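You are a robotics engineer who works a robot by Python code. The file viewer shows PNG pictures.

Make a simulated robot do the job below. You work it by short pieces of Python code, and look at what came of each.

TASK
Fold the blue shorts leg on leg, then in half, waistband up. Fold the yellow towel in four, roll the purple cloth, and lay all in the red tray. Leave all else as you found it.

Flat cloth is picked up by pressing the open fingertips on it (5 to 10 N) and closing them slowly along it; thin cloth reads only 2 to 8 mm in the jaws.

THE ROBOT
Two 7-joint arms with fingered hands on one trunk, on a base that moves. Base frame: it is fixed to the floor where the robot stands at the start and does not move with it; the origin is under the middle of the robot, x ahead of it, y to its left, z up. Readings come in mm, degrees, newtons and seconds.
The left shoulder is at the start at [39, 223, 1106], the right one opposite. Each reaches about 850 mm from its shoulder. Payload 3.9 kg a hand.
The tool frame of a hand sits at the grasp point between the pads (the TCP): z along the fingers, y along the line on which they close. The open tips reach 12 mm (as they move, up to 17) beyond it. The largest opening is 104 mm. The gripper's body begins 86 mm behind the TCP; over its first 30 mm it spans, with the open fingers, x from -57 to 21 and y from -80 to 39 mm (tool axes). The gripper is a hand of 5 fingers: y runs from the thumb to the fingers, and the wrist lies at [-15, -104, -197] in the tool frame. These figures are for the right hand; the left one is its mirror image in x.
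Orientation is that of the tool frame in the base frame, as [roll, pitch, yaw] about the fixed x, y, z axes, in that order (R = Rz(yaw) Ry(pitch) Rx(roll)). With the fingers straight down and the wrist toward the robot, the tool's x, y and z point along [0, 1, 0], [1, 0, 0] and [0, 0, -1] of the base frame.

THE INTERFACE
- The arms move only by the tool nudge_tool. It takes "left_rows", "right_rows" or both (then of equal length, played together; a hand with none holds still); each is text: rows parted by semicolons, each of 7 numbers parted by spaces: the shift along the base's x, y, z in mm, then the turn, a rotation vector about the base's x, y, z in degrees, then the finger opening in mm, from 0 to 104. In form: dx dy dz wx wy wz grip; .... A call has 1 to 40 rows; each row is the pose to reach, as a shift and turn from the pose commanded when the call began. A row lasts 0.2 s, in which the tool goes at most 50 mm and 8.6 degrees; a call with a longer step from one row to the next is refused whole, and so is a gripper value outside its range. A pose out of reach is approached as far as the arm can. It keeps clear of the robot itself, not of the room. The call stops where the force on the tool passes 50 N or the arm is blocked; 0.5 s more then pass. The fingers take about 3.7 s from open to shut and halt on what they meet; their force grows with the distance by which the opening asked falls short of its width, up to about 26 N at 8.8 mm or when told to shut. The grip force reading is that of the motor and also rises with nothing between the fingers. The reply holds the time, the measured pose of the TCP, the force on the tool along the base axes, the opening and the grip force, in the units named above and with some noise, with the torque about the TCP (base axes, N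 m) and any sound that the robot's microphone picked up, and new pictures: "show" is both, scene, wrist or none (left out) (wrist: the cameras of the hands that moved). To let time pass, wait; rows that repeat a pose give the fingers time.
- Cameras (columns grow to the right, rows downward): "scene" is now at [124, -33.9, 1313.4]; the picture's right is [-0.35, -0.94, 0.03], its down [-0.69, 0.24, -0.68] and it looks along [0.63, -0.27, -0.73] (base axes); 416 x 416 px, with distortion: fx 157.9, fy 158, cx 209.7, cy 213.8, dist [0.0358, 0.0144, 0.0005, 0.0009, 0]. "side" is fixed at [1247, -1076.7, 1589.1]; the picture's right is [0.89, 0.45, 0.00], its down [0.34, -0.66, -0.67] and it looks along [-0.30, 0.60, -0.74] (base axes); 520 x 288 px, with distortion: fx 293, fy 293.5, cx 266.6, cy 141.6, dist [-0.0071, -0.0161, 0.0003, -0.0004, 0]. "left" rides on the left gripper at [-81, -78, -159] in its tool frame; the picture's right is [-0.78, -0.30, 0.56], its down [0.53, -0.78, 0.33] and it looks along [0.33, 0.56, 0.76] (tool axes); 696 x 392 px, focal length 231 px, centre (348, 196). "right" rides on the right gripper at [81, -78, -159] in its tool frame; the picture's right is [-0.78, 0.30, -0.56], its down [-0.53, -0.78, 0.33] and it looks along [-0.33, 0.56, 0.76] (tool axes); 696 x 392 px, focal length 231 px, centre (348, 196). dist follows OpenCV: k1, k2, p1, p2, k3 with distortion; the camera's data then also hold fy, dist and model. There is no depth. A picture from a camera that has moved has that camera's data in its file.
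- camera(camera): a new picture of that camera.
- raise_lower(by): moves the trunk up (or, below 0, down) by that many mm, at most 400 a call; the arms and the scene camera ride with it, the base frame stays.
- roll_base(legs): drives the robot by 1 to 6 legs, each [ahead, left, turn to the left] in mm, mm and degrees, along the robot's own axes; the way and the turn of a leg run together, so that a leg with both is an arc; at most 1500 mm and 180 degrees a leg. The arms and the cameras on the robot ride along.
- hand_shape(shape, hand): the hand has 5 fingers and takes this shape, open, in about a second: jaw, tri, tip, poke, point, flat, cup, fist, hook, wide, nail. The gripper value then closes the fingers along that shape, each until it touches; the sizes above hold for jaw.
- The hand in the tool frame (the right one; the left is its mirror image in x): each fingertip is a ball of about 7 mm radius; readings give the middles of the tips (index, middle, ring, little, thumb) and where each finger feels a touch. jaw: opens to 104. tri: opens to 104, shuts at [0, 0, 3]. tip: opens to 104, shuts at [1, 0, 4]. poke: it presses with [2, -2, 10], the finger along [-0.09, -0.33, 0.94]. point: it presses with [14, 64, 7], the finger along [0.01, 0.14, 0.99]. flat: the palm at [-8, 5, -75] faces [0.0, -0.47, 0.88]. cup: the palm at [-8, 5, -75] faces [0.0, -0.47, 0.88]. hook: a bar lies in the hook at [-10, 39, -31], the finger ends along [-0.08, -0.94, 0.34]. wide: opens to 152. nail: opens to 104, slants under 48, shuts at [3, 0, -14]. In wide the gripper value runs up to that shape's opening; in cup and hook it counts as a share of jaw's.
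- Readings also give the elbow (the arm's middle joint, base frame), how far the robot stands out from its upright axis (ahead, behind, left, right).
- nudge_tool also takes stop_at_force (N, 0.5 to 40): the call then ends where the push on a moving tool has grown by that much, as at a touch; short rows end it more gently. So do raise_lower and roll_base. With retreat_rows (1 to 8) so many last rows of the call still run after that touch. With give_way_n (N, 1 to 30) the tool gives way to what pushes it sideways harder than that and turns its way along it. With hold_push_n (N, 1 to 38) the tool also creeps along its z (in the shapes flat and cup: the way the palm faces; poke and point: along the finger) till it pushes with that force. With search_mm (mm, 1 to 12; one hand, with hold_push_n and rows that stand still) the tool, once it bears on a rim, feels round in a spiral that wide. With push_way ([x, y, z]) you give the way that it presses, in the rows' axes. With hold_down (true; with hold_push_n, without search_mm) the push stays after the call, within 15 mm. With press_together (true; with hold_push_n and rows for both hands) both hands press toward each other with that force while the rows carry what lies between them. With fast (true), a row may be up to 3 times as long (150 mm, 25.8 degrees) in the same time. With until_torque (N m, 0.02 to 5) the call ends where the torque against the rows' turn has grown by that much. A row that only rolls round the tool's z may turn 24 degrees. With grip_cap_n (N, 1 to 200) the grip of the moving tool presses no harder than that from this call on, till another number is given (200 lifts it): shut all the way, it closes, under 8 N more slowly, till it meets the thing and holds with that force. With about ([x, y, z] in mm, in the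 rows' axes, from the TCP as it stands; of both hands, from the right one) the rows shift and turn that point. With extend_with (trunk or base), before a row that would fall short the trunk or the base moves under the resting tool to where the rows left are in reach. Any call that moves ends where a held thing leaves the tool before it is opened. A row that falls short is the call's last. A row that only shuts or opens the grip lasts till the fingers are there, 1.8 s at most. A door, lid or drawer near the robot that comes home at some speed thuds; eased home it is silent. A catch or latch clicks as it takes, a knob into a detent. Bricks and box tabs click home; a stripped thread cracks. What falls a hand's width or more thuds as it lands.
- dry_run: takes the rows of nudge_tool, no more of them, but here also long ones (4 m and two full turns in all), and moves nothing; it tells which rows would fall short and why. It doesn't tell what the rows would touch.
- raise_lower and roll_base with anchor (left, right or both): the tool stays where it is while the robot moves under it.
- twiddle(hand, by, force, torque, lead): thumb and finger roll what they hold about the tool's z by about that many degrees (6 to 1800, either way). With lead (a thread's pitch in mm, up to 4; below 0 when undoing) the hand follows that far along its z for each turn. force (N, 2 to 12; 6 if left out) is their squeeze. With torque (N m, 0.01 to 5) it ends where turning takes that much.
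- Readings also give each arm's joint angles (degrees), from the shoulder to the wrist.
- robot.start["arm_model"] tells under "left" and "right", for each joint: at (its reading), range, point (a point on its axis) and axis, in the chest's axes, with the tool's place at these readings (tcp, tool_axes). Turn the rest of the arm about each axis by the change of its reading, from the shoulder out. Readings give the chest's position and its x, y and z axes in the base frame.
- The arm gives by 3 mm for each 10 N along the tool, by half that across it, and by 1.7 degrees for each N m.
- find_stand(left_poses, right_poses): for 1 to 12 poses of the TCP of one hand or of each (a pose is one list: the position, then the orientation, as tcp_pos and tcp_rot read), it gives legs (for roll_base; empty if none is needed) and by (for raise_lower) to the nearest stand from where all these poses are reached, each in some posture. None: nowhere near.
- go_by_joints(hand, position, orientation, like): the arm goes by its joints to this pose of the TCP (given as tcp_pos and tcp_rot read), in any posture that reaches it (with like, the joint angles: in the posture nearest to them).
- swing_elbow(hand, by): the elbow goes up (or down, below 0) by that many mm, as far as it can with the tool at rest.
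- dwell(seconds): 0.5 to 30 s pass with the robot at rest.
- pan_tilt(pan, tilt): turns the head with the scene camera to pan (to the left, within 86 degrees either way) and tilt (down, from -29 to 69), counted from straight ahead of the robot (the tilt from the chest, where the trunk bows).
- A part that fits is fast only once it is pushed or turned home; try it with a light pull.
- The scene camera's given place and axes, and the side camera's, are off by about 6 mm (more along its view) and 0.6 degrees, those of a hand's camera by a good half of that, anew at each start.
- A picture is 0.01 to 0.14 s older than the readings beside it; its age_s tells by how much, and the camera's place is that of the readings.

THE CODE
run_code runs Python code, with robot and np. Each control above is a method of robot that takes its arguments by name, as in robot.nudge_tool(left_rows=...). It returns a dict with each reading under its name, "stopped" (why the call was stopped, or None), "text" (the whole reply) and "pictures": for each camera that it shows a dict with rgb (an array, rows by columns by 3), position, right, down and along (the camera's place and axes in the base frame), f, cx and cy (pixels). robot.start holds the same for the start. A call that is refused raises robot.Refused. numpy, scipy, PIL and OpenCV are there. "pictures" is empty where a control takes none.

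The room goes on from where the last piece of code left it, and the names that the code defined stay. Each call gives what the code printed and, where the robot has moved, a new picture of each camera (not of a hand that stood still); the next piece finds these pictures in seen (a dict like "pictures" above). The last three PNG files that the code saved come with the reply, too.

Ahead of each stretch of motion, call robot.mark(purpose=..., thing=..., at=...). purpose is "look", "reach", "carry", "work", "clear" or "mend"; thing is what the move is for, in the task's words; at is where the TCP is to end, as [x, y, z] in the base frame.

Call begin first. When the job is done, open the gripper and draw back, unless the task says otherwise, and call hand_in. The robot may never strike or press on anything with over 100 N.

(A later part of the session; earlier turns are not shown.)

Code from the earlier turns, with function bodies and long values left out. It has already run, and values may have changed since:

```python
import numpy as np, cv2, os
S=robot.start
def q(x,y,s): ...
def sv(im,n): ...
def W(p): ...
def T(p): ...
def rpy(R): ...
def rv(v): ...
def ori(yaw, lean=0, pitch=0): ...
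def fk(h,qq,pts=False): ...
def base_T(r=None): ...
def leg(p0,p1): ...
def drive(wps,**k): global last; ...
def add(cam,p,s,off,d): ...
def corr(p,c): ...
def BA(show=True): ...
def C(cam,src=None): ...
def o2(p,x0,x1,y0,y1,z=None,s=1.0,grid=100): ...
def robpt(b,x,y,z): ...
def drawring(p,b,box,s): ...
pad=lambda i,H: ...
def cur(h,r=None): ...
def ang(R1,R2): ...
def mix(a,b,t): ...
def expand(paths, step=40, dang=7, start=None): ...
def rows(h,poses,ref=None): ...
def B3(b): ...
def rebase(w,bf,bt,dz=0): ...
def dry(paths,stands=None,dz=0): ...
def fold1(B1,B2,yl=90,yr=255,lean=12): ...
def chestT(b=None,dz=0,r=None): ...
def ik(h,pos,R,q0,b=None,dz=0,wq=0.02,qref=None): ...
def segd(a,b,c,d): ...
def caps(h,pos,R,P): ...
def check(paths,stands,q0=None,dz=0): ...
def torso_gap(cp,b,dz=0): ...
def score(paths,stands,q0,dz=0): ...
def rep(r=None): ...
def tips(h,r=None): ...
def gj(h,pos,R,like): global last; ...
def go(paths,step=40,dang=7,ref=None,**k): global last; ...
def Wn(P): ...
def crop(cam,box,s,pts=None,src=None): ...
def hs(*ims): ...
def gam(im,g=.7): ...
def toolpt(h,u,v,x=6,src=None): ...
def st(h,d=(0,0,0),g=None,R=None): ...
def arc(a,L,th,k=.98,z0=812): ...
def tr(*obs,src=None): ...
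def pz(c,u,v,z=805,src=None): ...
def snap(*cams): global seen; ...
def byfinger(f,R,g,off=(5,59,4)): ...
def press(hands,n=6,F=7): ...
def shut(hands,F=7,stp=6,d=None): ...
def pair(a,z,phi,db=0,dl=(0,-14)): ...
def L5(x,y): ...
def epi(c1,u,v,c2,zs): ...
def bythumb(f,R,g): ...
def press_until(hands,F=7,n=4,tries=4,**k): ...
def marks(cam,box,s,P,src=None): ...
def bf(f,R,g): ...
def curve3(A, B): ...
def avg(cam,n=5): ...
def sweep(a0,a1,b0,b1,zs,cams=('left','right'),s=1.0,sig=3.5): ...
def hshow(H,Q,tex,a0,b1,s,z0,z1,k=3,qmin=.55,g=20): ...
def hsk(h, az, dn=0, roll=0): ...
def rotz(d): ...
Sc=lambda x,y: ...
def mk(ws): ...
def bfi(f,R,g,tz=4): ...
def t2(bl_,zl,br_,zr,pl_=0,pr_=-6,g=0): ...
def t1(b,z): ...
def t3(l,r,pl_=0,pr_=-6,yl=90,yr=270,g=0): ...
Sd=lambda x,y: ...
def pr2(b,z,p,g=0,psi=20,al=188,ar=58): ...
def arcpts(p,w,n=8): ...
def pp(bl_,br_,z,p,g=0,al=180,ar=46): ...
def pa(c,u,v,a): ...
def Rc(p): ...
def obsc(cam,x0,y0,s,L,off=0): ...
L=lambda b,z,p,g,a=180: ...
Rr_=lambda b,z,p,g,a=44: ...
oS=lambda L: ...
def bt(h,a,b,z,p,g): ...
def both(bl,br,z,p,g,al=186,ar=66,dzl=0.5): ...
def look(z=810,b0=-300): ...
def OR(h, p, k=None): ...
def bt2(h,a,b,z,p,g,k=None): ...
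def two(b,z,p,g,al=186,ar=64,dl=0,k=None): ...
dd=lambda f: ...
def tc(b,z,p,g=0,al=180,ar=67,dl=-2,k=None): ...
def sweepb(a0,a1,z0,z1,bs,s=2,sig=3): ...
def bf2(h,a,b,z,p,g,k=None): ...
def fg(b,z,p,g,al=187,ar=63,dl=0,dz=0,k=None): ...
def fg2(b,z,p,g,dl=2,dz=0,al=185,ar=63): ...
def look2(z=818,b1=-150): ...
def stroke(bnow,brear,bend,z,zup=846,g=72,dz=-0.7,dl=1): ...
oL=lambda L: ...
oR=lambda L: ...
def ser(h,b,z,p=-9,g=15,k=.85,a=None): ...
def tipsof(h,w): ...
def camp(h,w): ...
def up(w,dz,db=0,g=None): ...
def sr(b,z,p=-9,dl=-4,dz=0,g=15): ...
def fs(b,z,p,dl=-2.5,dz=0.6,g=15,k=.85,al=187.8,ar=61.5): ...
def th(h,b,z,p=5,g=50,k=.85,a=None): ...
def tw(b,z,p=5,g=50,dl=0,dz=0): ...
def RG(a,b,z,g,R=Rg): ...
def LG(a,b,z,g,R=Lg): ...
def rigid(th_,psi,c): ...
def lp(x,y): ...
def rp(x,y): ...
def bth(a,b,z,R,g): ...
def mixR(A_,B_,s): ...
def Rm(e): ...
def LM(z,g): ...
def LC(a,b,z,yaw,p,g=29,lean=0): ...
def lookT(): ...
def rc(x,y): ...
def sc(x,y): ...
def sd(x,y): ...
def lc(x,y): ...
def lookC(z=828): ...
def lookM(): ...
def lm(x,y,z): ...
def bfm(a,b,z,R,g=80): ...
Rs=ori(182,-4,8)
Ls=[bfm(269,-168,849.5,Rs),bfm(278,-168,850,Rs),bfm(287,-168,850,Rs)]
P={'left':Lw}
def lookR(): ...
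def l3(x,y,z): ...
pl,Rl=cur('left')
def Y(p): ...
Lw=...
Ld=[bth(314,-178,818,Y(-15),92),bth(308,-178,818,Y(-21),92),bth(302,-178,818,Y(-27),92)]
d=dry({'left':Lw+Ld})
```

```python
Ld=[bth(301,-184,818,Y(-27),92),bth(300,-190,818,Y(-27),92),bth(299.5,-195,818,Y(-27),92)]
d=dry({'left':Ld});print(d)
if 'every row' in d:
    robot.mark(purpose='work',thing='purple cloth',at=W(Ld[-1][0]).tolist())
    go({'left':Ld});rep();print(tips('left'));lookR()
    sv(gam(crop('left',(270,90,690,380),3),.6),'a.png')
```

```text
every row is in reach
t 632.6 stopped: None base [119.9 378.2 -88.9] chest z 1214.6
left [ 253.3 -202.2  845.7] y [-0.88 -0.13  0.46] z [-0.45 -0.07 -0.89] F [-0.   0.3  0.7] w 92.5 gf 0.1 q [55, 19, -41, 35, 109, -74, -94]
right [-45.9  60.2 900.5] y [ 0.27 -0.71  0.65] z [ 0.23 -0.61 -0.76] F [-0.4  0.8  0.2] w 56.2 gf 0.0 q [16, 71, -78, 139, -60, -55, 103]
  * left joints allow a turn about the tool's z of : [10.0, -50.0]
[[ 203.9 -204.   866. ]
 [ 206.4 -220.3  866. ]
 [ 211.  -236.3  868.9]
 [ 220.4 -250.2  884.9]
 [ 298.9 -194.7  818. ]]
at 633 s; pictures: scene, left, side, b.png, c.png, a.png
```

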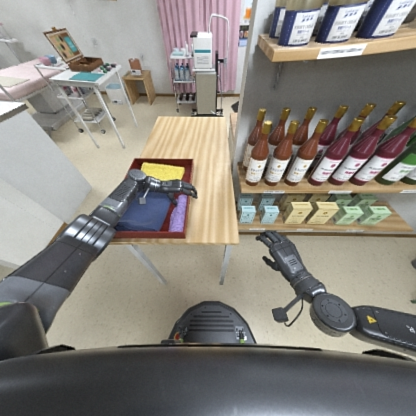

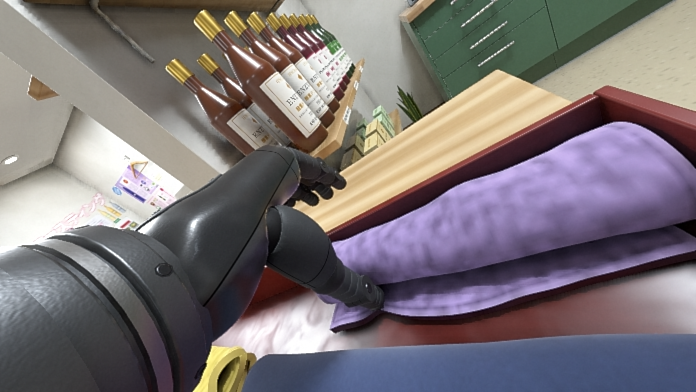

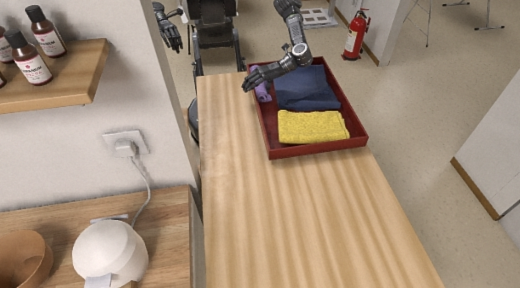

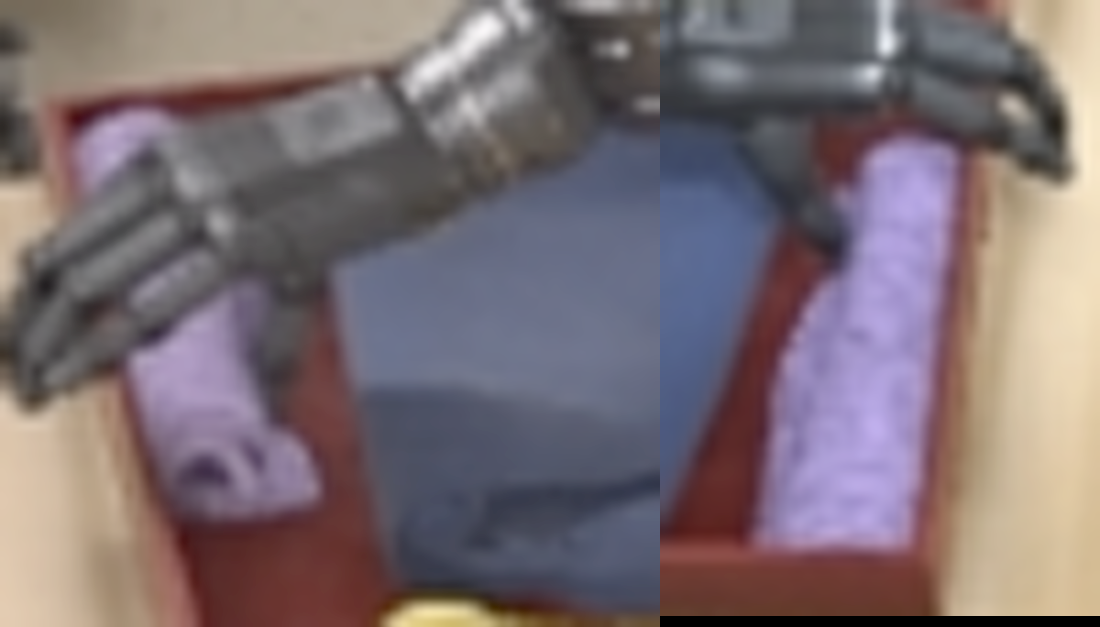

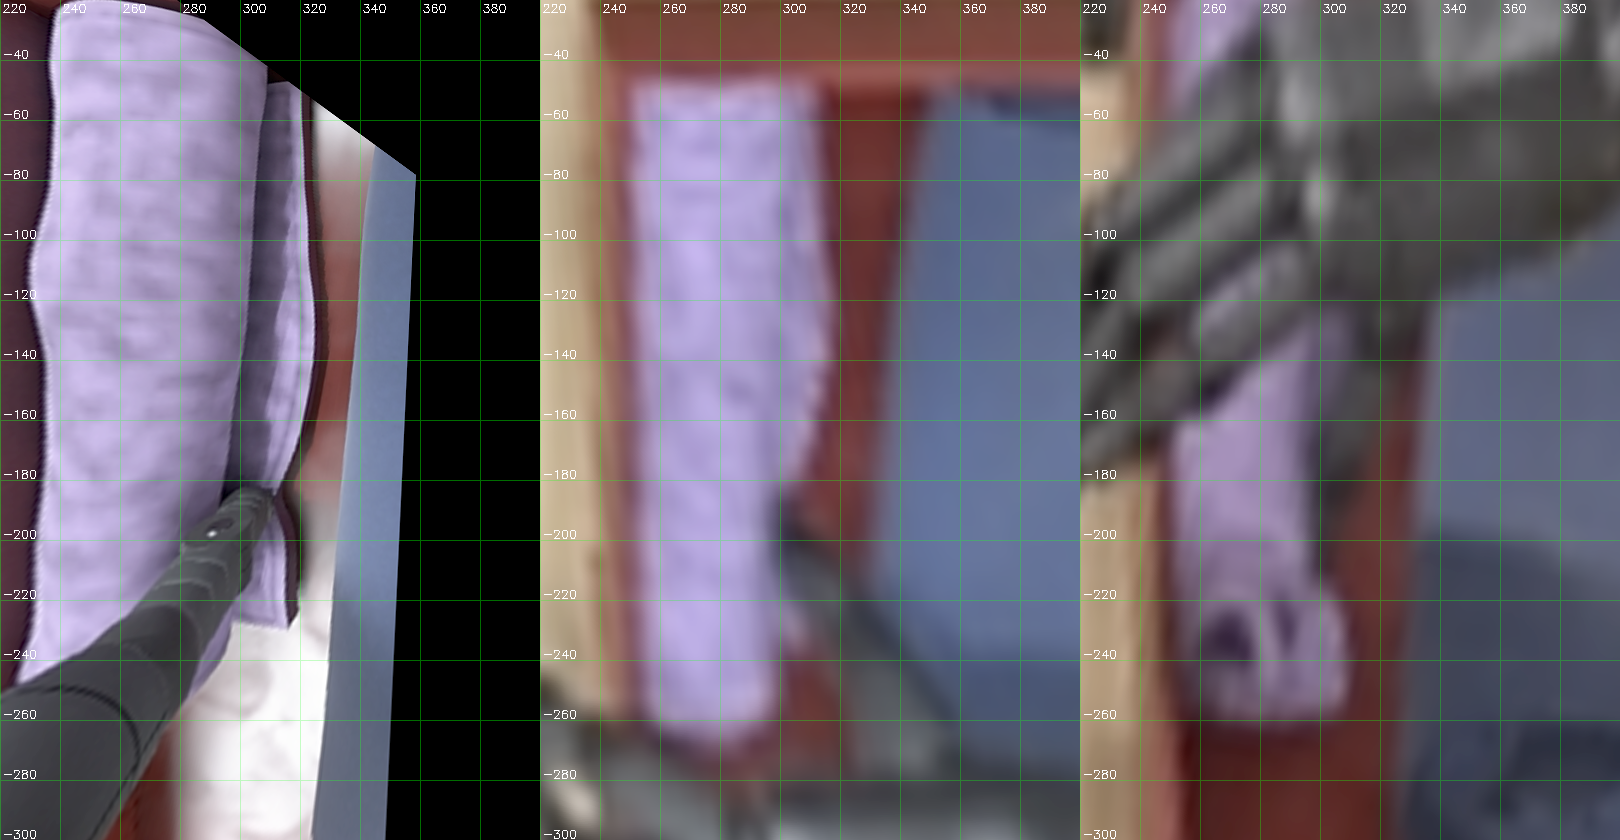

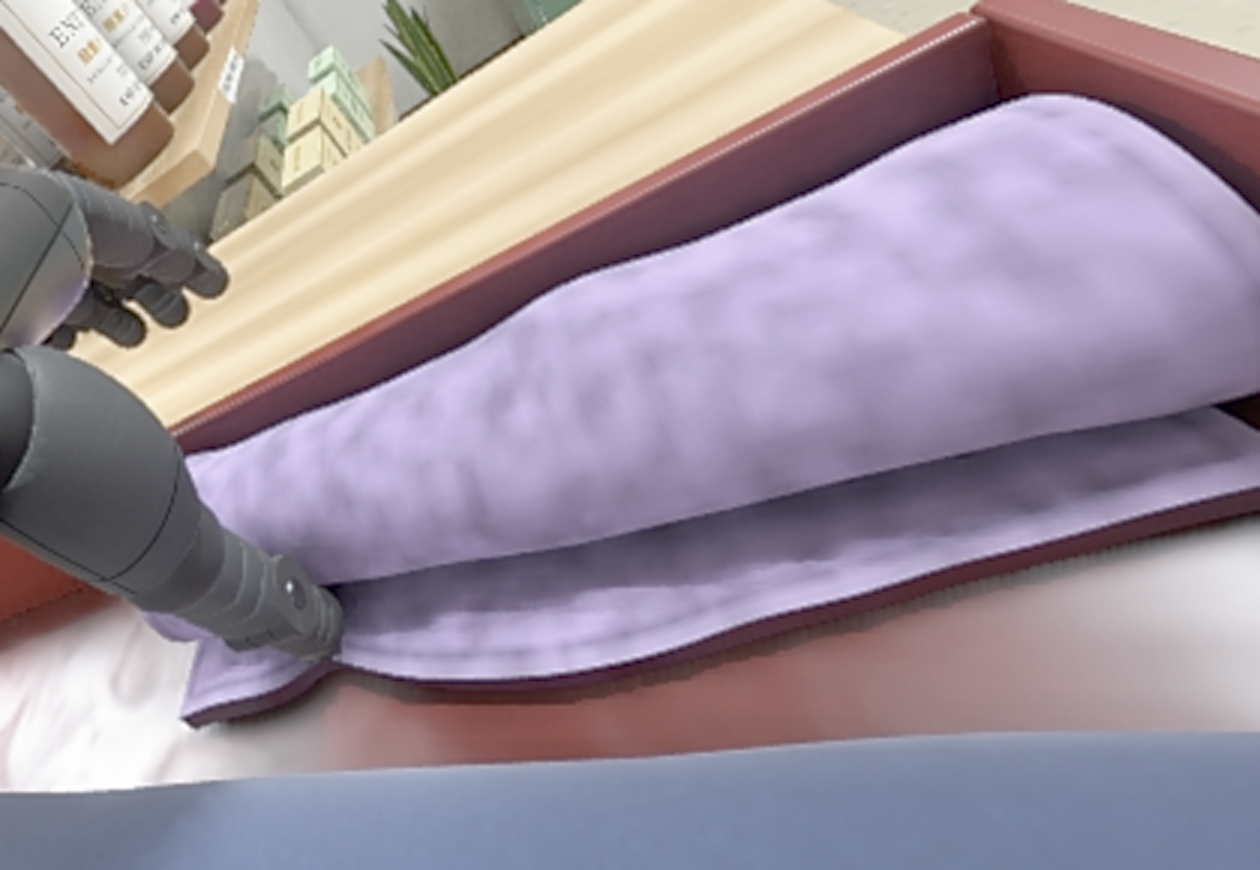

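```python
Lw=[bth(301,-195,822.5,Y(-27),92),bth(309,-194,824,Y(-24),92),bth(315,-192,832,Y(-18),92),bth(318,-186,852,Y(-13),92),bth(320,-165,880,Y(-11),92),bth(322,-135,905,Y(-10),92)]
for w in Lw: print(tipsof('left',w)[[0,1,3,4]].tolist())
d=dry({'left':Lw});print(d)
if 'every row' in d:
    robot.mark(purpose='clear',thing='purple cloth',at=W(Lw[-1][0]).tolist())
    go({'left':Lw},step=25,dang=6);rep();print(tips('left'));lookR()
    sv(gam(crop('left',(230,110,610,392),3.2),.6),'a.png')
```

```text
[[206.1, -204.0, 870.3], [208.5, -220.8, 869.9], [219.4, -250.5, 886.2], [301.0, -195.0, 822.5]]
[[211.7, -203.3, 866.8], [214.2, -220.2, 866.3], [224.2, -250.0, 882.9], [309.0, -194.0, 824.0]]
[[213.8, -201.9, 864.3], [216.3, -218.8, 863.9], [224.6, -248.8, 880.9], [315.0, -192.0, 832.0]]
[[214.4, -196.3, 875.4], [217.0, -213.1, 874.9], [223.8, -243.5, 892.2], [318.0, -186.0, 852.0]]
[[215.7, -175.4, 899.7], [218.3, -192.3, 899.2], [224.4, -222.7, 916.6], [320.0, -165.0, 880.0]]
[[217.4, -145.5, 922.9], [219.9, -162.3, 922.4], [225.8, -192.8, 939.8], [322.0, -135.0, 905.0]]
every row is in reach
t 634.7 stopped: None base [119.9 378.2 -88.9] chest z 1214.8
left [ 271.2 -143.   916.4] y [-0.97 -0.16  0.17] z [-0.17 -0.02 -0.99] F [ 0.2 -0.   0.4] w 92.9 gf 0.1 q [56, 36, -51, 76, 98, -70, -59]
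right [-45.7  60.3 900.6] y [ 0.27 -0.71  0.65] z [ 0.23 -0.61 -0.76] F [-0.5  0.7  0.2] w 56.2 gf 0.0 q [16, 71, -78, 139, -60, -55, 103]
  * left joints allow a turn about the tool's z of : [110.0, -210.0]
[[ 218.2 -146.1  921.3]
 [ 220.9 -162.4  921.2]
 [ 224.8 -178.5  924.5]
 [ 229.4 -193.2  941.8]
 [ 322.8 -133.7  903.6]]
at 635 s; pictures: scene, left, side, b.png, c.png, a.png
```

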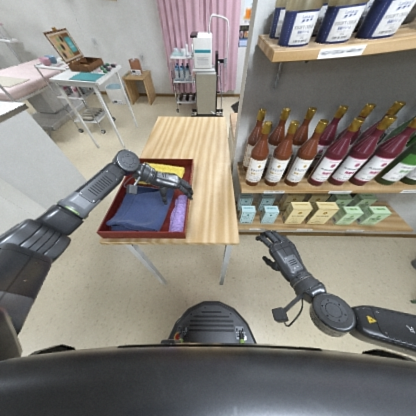

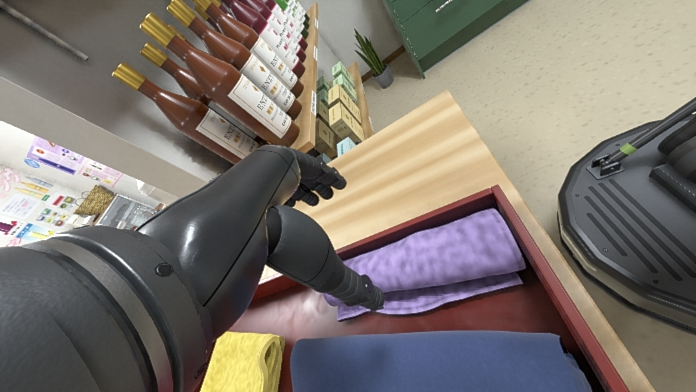

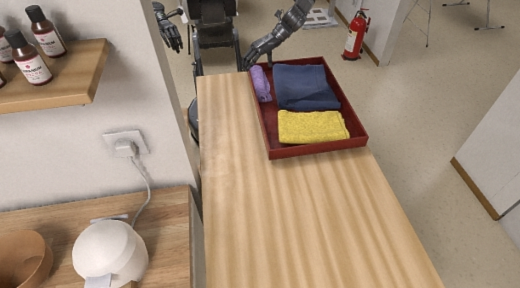

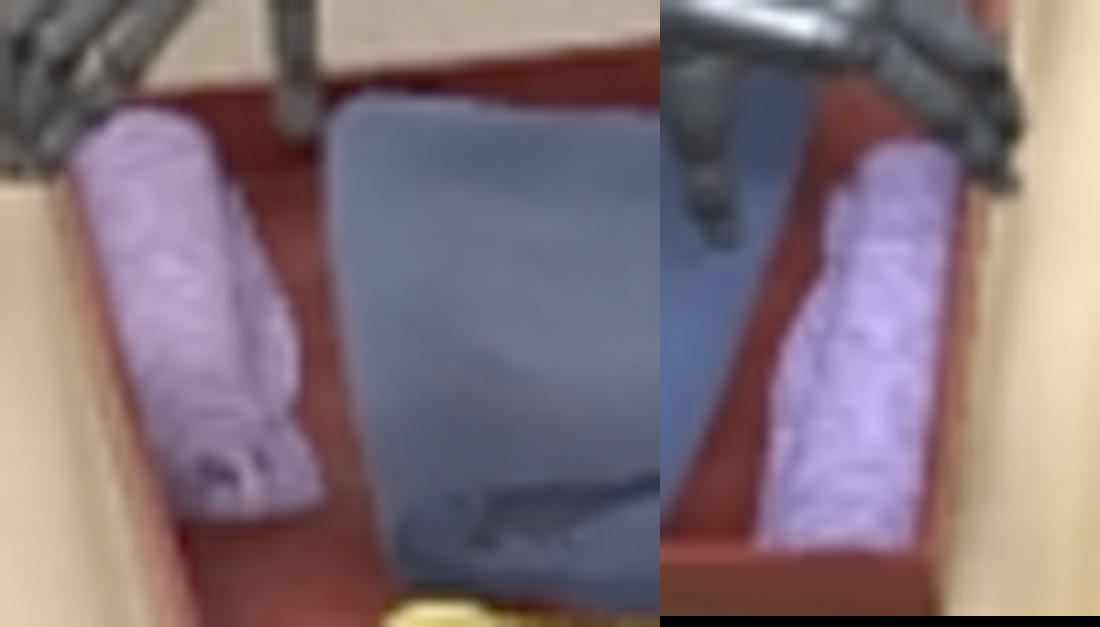

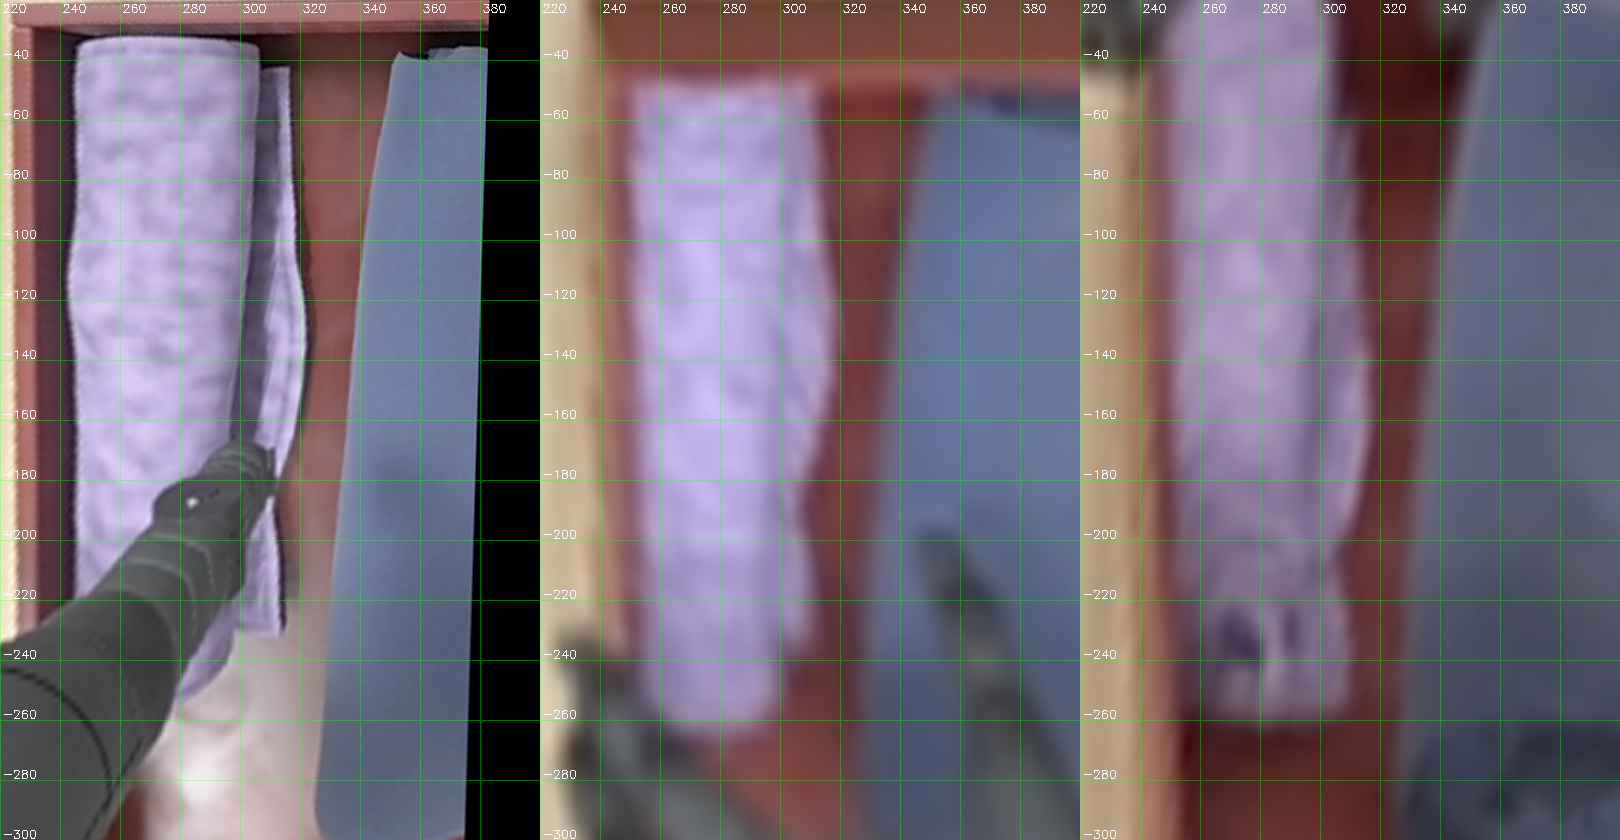

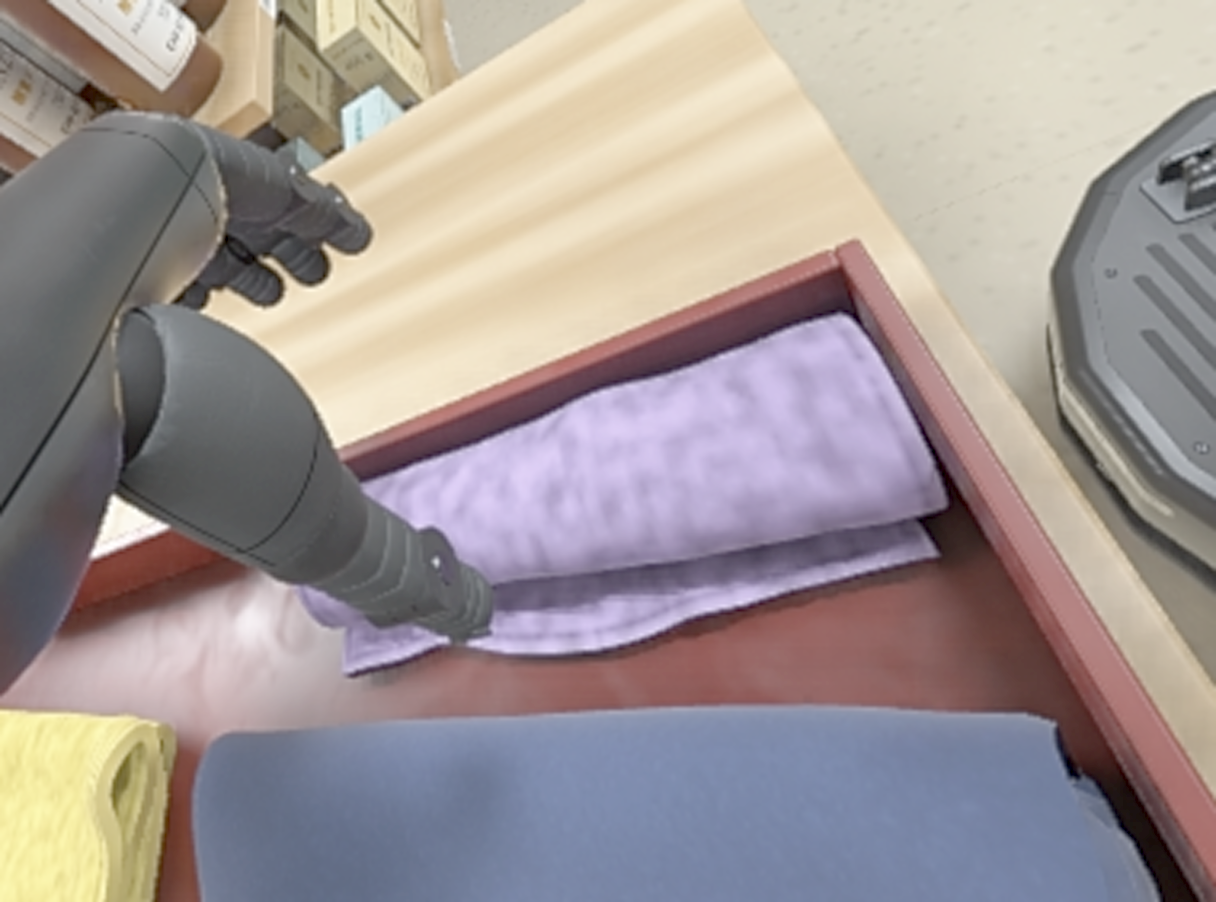

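```python
Lw=[bth(319,-131,870,Y(-13),92),bth(317,-129,842,Y(-15),92),bth(315,-128,825,Y(-17),92),bth(314.5,-128,818,Y(-17),92)]
Ld=[bth(309,-128,818,Y(-22),92),bth(304,-128,818,Y(-26),92),bth(299.5,-128,818,Y(-29),92)]
Lo=[bth(301,-128,822.5,Y(-29),92),bth(310,-127,824.5,Y(-26),92),bth(317,-125,834,Y(-21),92),bth(321,-118,858,Y(-16),92),bth(325,-100,895,ori(193,0,-13),92)]
d=dry({'left':Lw+Ld+Lo});print(d)
if 'every row' in d:
    robot.mark(purpose='reach',thing='purple cloth',at=W(Lw[-1][0]).tolist())
    go({'left':Lw},step=25,dang=6)
    robot.mark(purpose='work',thing='purple cloth',at=W(Ld[-1][0]).tolist())
    go({'left':Ld},step=7,dang=5);rep()
    robot.mark(purpose='clear',thing='purple cloth',at=W(Lo[-1][0]).tolist())
    go({'left':Lo},step=25,dang=6);rep();lookR()
    sv(gam(crop('left',(200,110,580,392),3.2),.6),'a.png')
```

```text
every row is in reach
t 637.2 stopped: None base [119.9 378.2 -88.9] chest z 1215.8
left [ 255.2 -135.6  847. ] y [-0.87 -0.13  0.48] z [-0.48 -0.08 -0.88] F [0.5 0.2 0.7] w 92.9 gf 0.0 q [42, 32, -42, 64, 113, -66, -85]
right [-45.7  60.5 900.7] y [ 0.28 -0.71  0.65] z [ 0.23 -0.61 -0.76] F [-0.4  0.7  0.1] w 56.2 gf 0.0 q [16, 71, -78, 139, -60, -55, 104]
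  * left joints allow a turn about the tool's z of : [100.0, -40.0]
t 639.0 stopped: None base [119.9 378.2 -88.9] chest z 1215.0
left [ 274.8 -110.9  909.7] y [-0.95 -0.22  0.23] z [-0.22 -0.06 -0.97] F [0.2 0.5 0.2] w 93.2 gf 0.0 q [49, 43, -50, 87, 99, -62, -54]
right [-45.5  60.6 900.8] y [ 0.28 -0.71  0.65] z [ 0.23 -0.61 -0.76] F [-0.4  0.7  0. ] w 56.2 gf 0.0 q [16, 71, -78, 139, -60, -55, 103]
  * left joints allow a turn about the tool's z of : [130.0, -200.0]
at 639 s; pictures: scene, left, side, b.png, c.png, a.png
```

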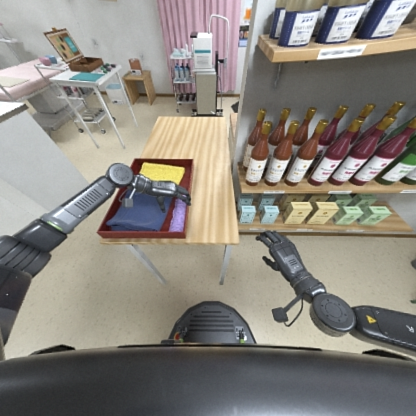

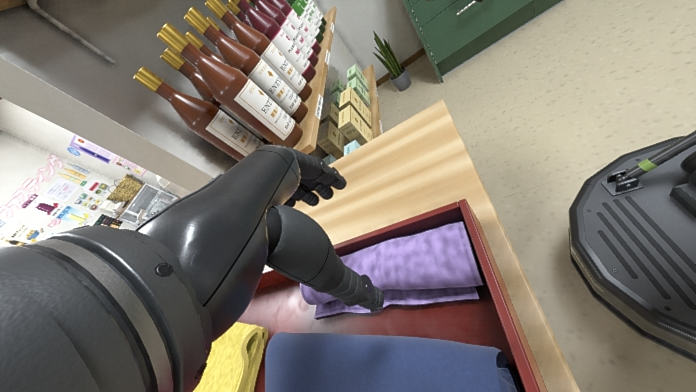

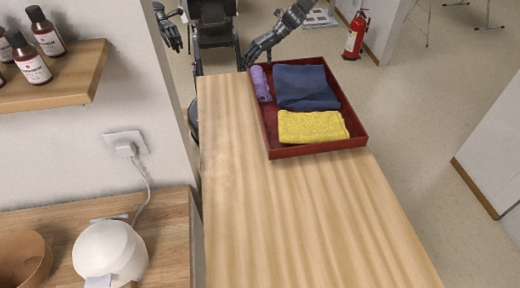

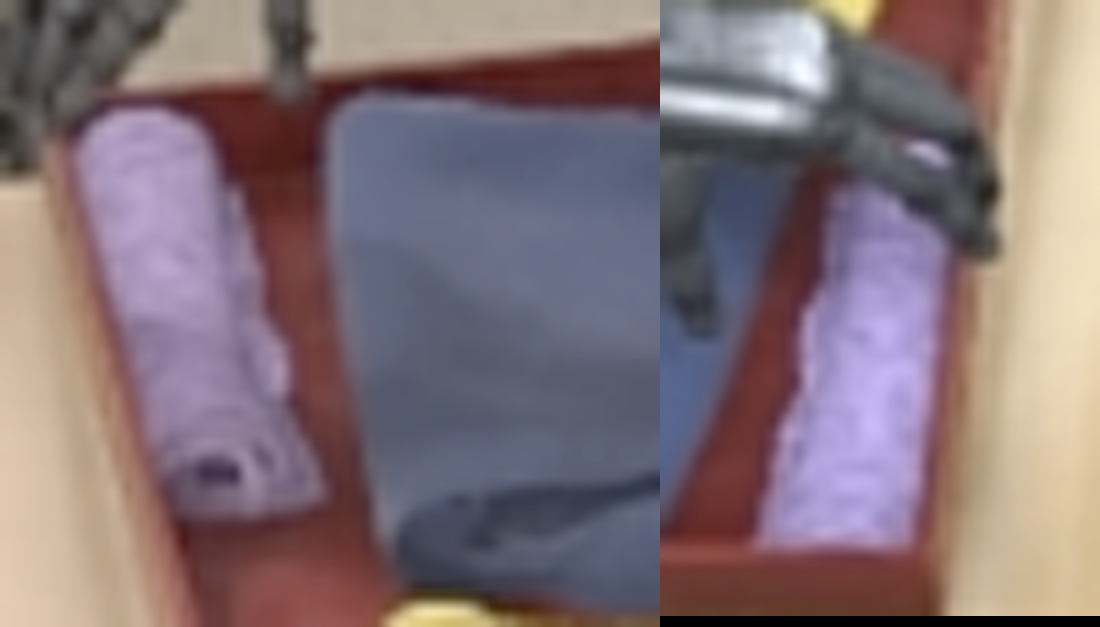

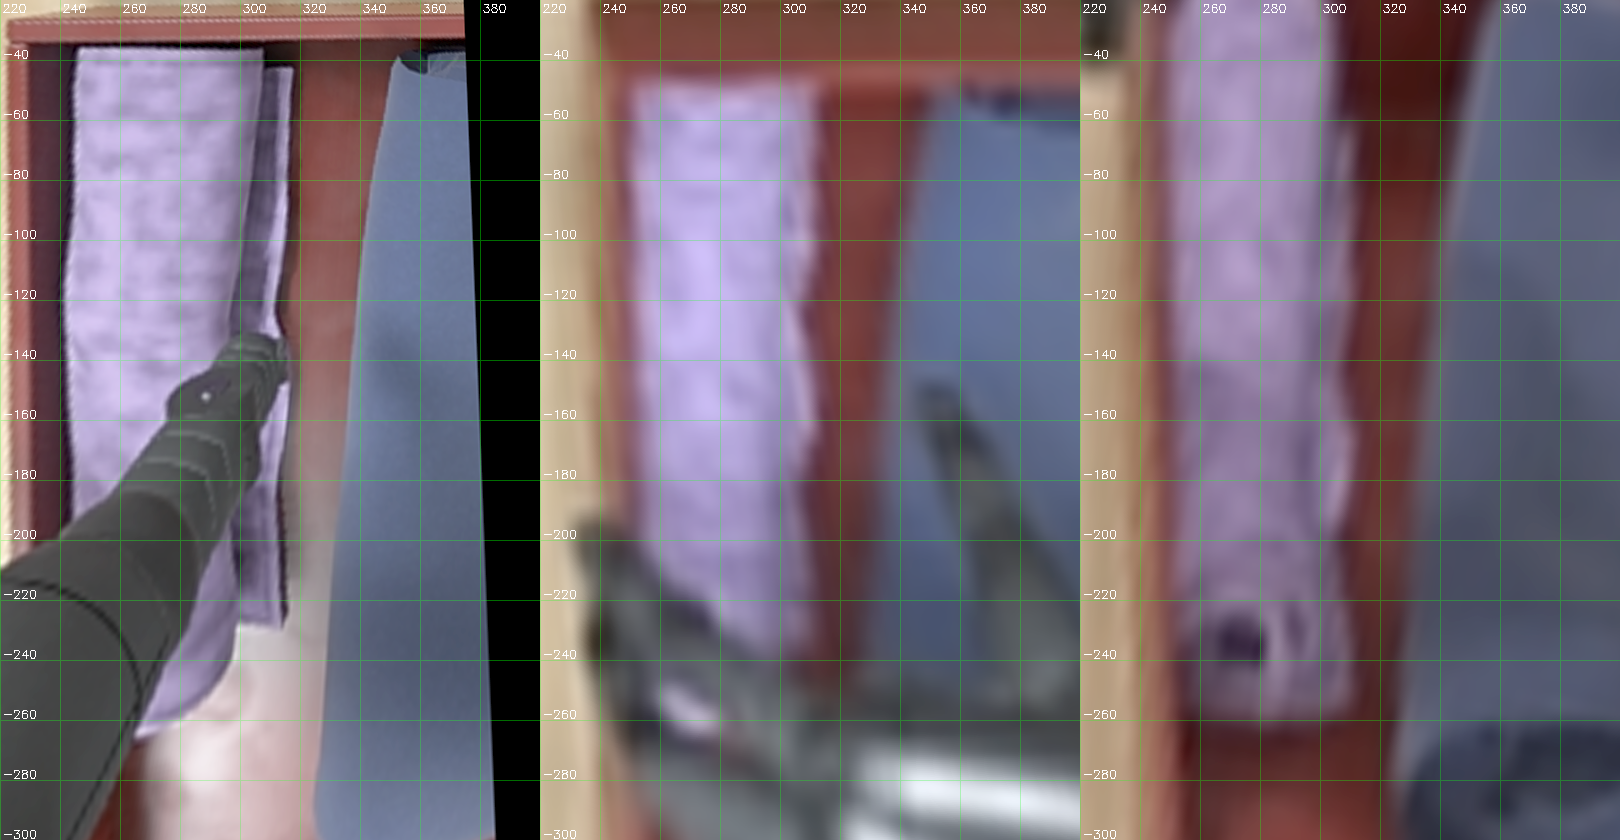

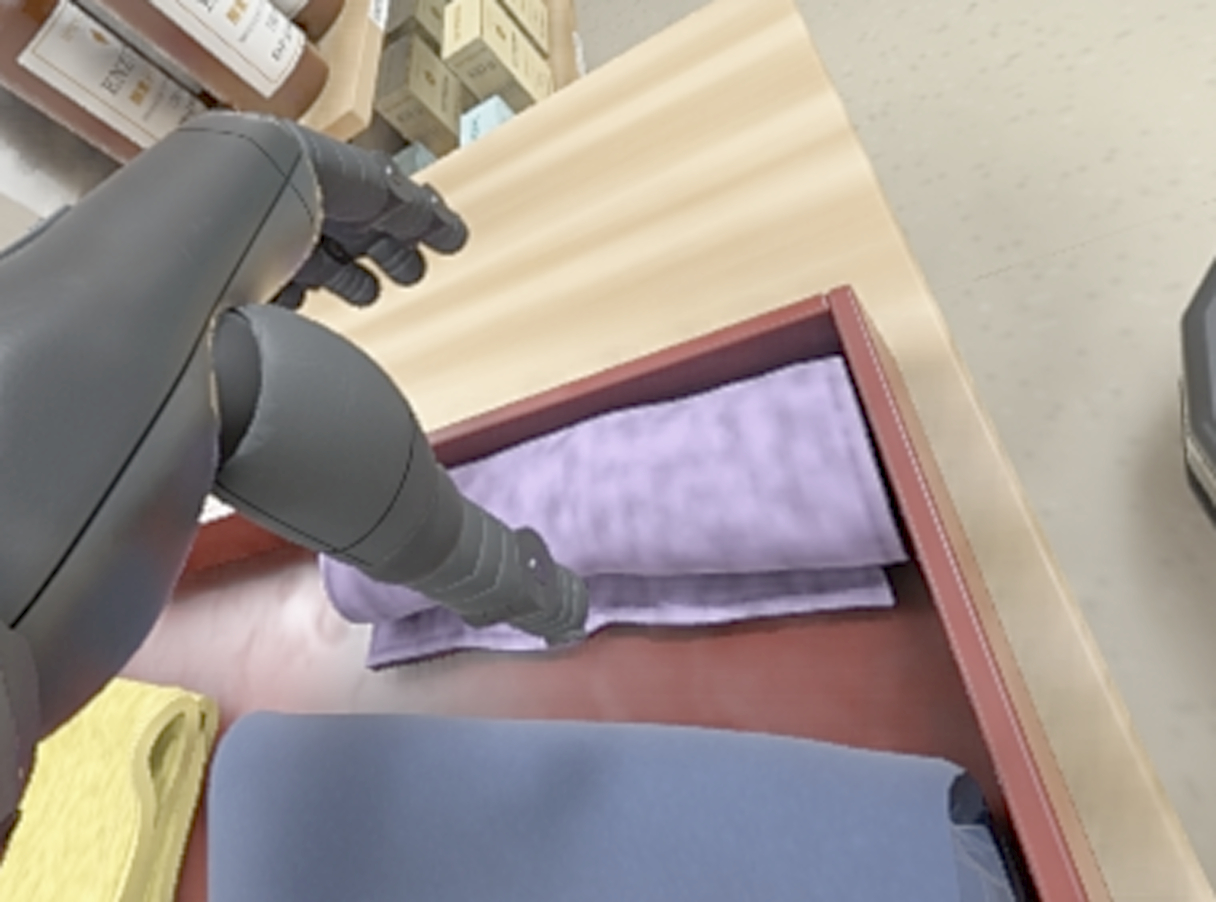

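```python
Lw=[(np.array([290,-80,945.]),ori(204,0,-13),92),(np.array([320,-20,985.]),ori(225,0,-14),92),(np.array([350,50,1000.]),ori(248,0,-16),92)]
d=dry({'left':Lw});print(d)
if 'every row' in d:
    robot.mark(purpose='clear',thing='purple cloth',at=W(Lw[-1][0]).tolist())
    go({'left':Lw},step=35,dang=7);rep()
    avg('left',5);avg('side',10);avg('scene',8)
    sv(hs(gam(o2(C('side'),200,630,-570,10,830,1.6,50),.7),gam(o2(C('scene'),200,630,-570,10,830,1.6,50),.8)),'a.png')
    sv(hs(gam(crop('side',(235,45,380,170),6),.75),gam(crop('scene',(90,150,205,250),7),.85)),'b.png')
```

```text
left hand would fall short: row 3 (row 3: joint 4 at its end (1 is at the shoulder); short by 22.0 mm and 6.0 degrees; the last pose is in reach with the trunk moved by -250.0 mm; with extend_with the robot looks for a place from which the rows are in reach)
at 639 s; pictures: scene, side
```

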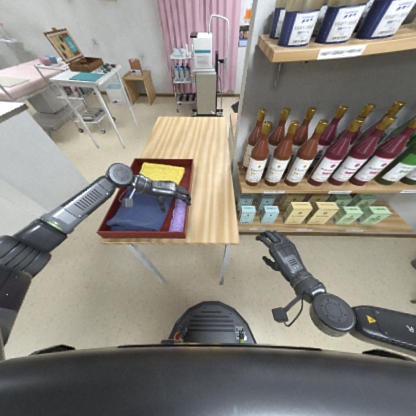

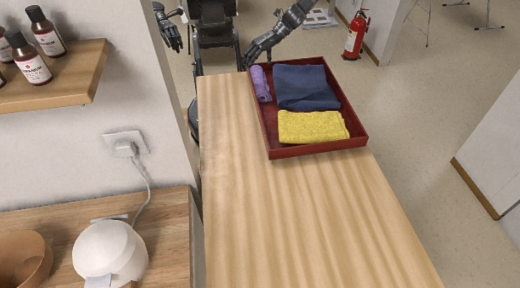

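```python
for end in [(np.array([330,25,1000.]),ori(230,0,-14),92),(np.array([320,0,1000.]),ori(222,0,-14),92)]:
    Lw=[(np.array([288,-82,945.]),ori(202,0,-13),92),(np.array([306,-38,980.]),ori(213,0,-14),92),end]
    d=dry({'left':Lw});print(d)
    if 'every row' in d: break
if 'every row' in d:
    robot.mark(purpose='clear',thing='purple cloth',at=W(Lw[-1][0]).tolist())
    go({'left':Lw},step=35,dang=7);rep()
    avg('left',5);avg('side',10);avg('scene',8)
    sv(hs(gam(o2(C('side'),200,630,-570,10,830,1.6,50),.7),gam(o2(C('scene'),200,630,-570,10,830,1.6,50),.8)),'a.png')
    sv(hs(gam(crop('side',(235,45,380,170),6),.75),gam(crop('scene',(90,150,205,250),7),.85)),'b.png')
```

```text
every row is in reach
t 641.7 stopped: None base [119.9 378.2 -88.9] chest z 1215.0
left [329.7  25.1 999.8] y [-0.62 -0.74  0.24] z [-0.15 -0.19 -0.97] F [0.  0.  0.5] w 93.2 gf 0.1 q [34, 81, -42, 139, 63, -41, 20]
right [-45.1  61.4 901.1] y [ 0.28 -0.71  0.65] z [ 0.23 -0.61 -0.76] F [-0.5  0.7  0.1] w 56.2 gf 0.0 q [16, 71, -78, 139, -60, -55, 103]
  * left joints allow a turn about the tool's z of : [210.0, -10.0]
at 642 s; pictures: scene, left, side, a.png, b.png
```

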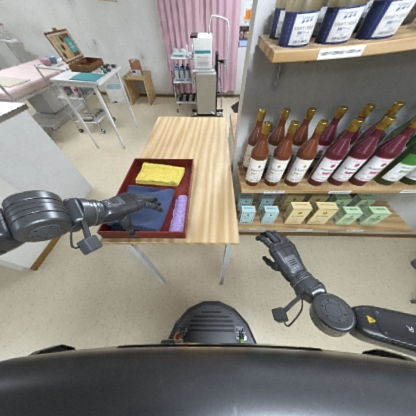

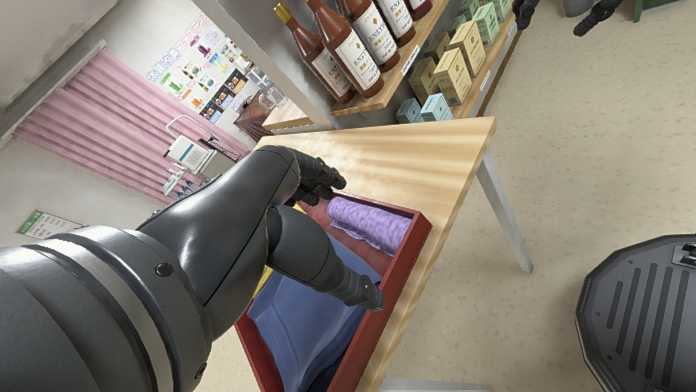

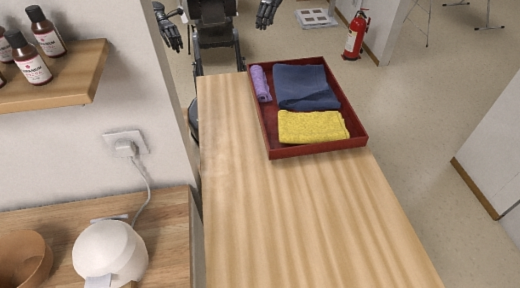

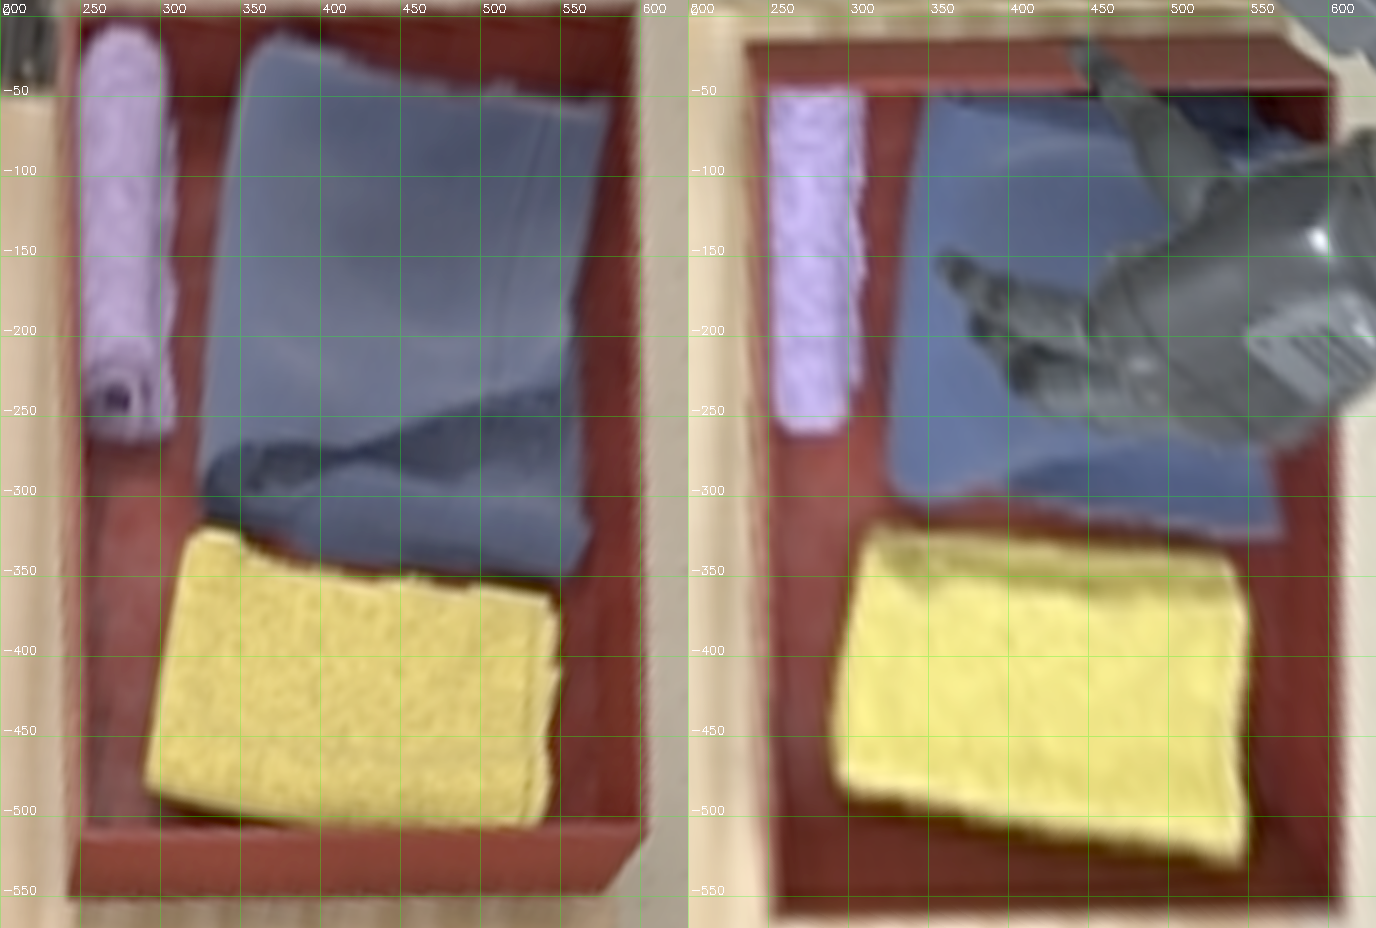

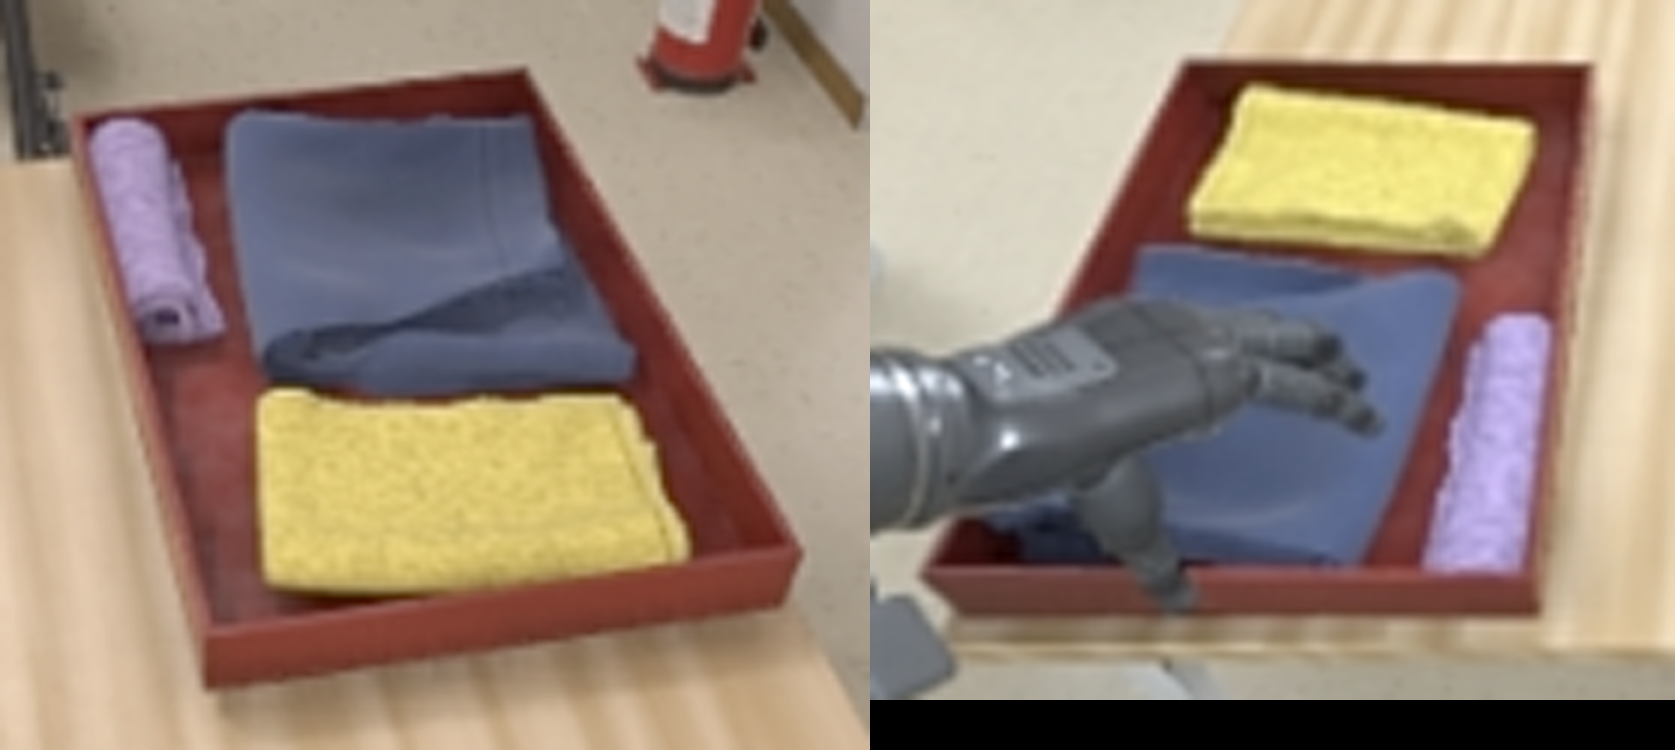

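```python
b4=seen['side']['rgb'].astype(float);l4=seen['left']['rgb'].astype(float)
last=robot.dwell(seconds=2)
avg('side',10);avg('left',5)
df=np.abs(cv2.GaussianBlur(seen['side']['rgb'].astype(float)-b4,(0,0),1)).max(2)
print('side change in tray',df[55:165,240:375].max().round(1))
dl=np.abs(cv2.GaussianBlur(seen['left']['rgb'].astype(float)-l4,(0,0),1.5)).max(2)
print('left change on roll',dl[195:255,325:415].max().round(1))
s0=S['pictures']['side']['rgb']
sv(hs(cv2.resize(s0,None,fx=1.7,fy=1.7),cv2.resize(seen['side']['rgb'],None,fx=1.7,fy=1.7)),'a.png')
sv(gam(crop('left',(230,170,450,392),4),.65),'b.png')
```

```text
side change in tray 3.4
left change on roll 22.8
at 644 s; pictures: scene, side, a.png, b.png
```

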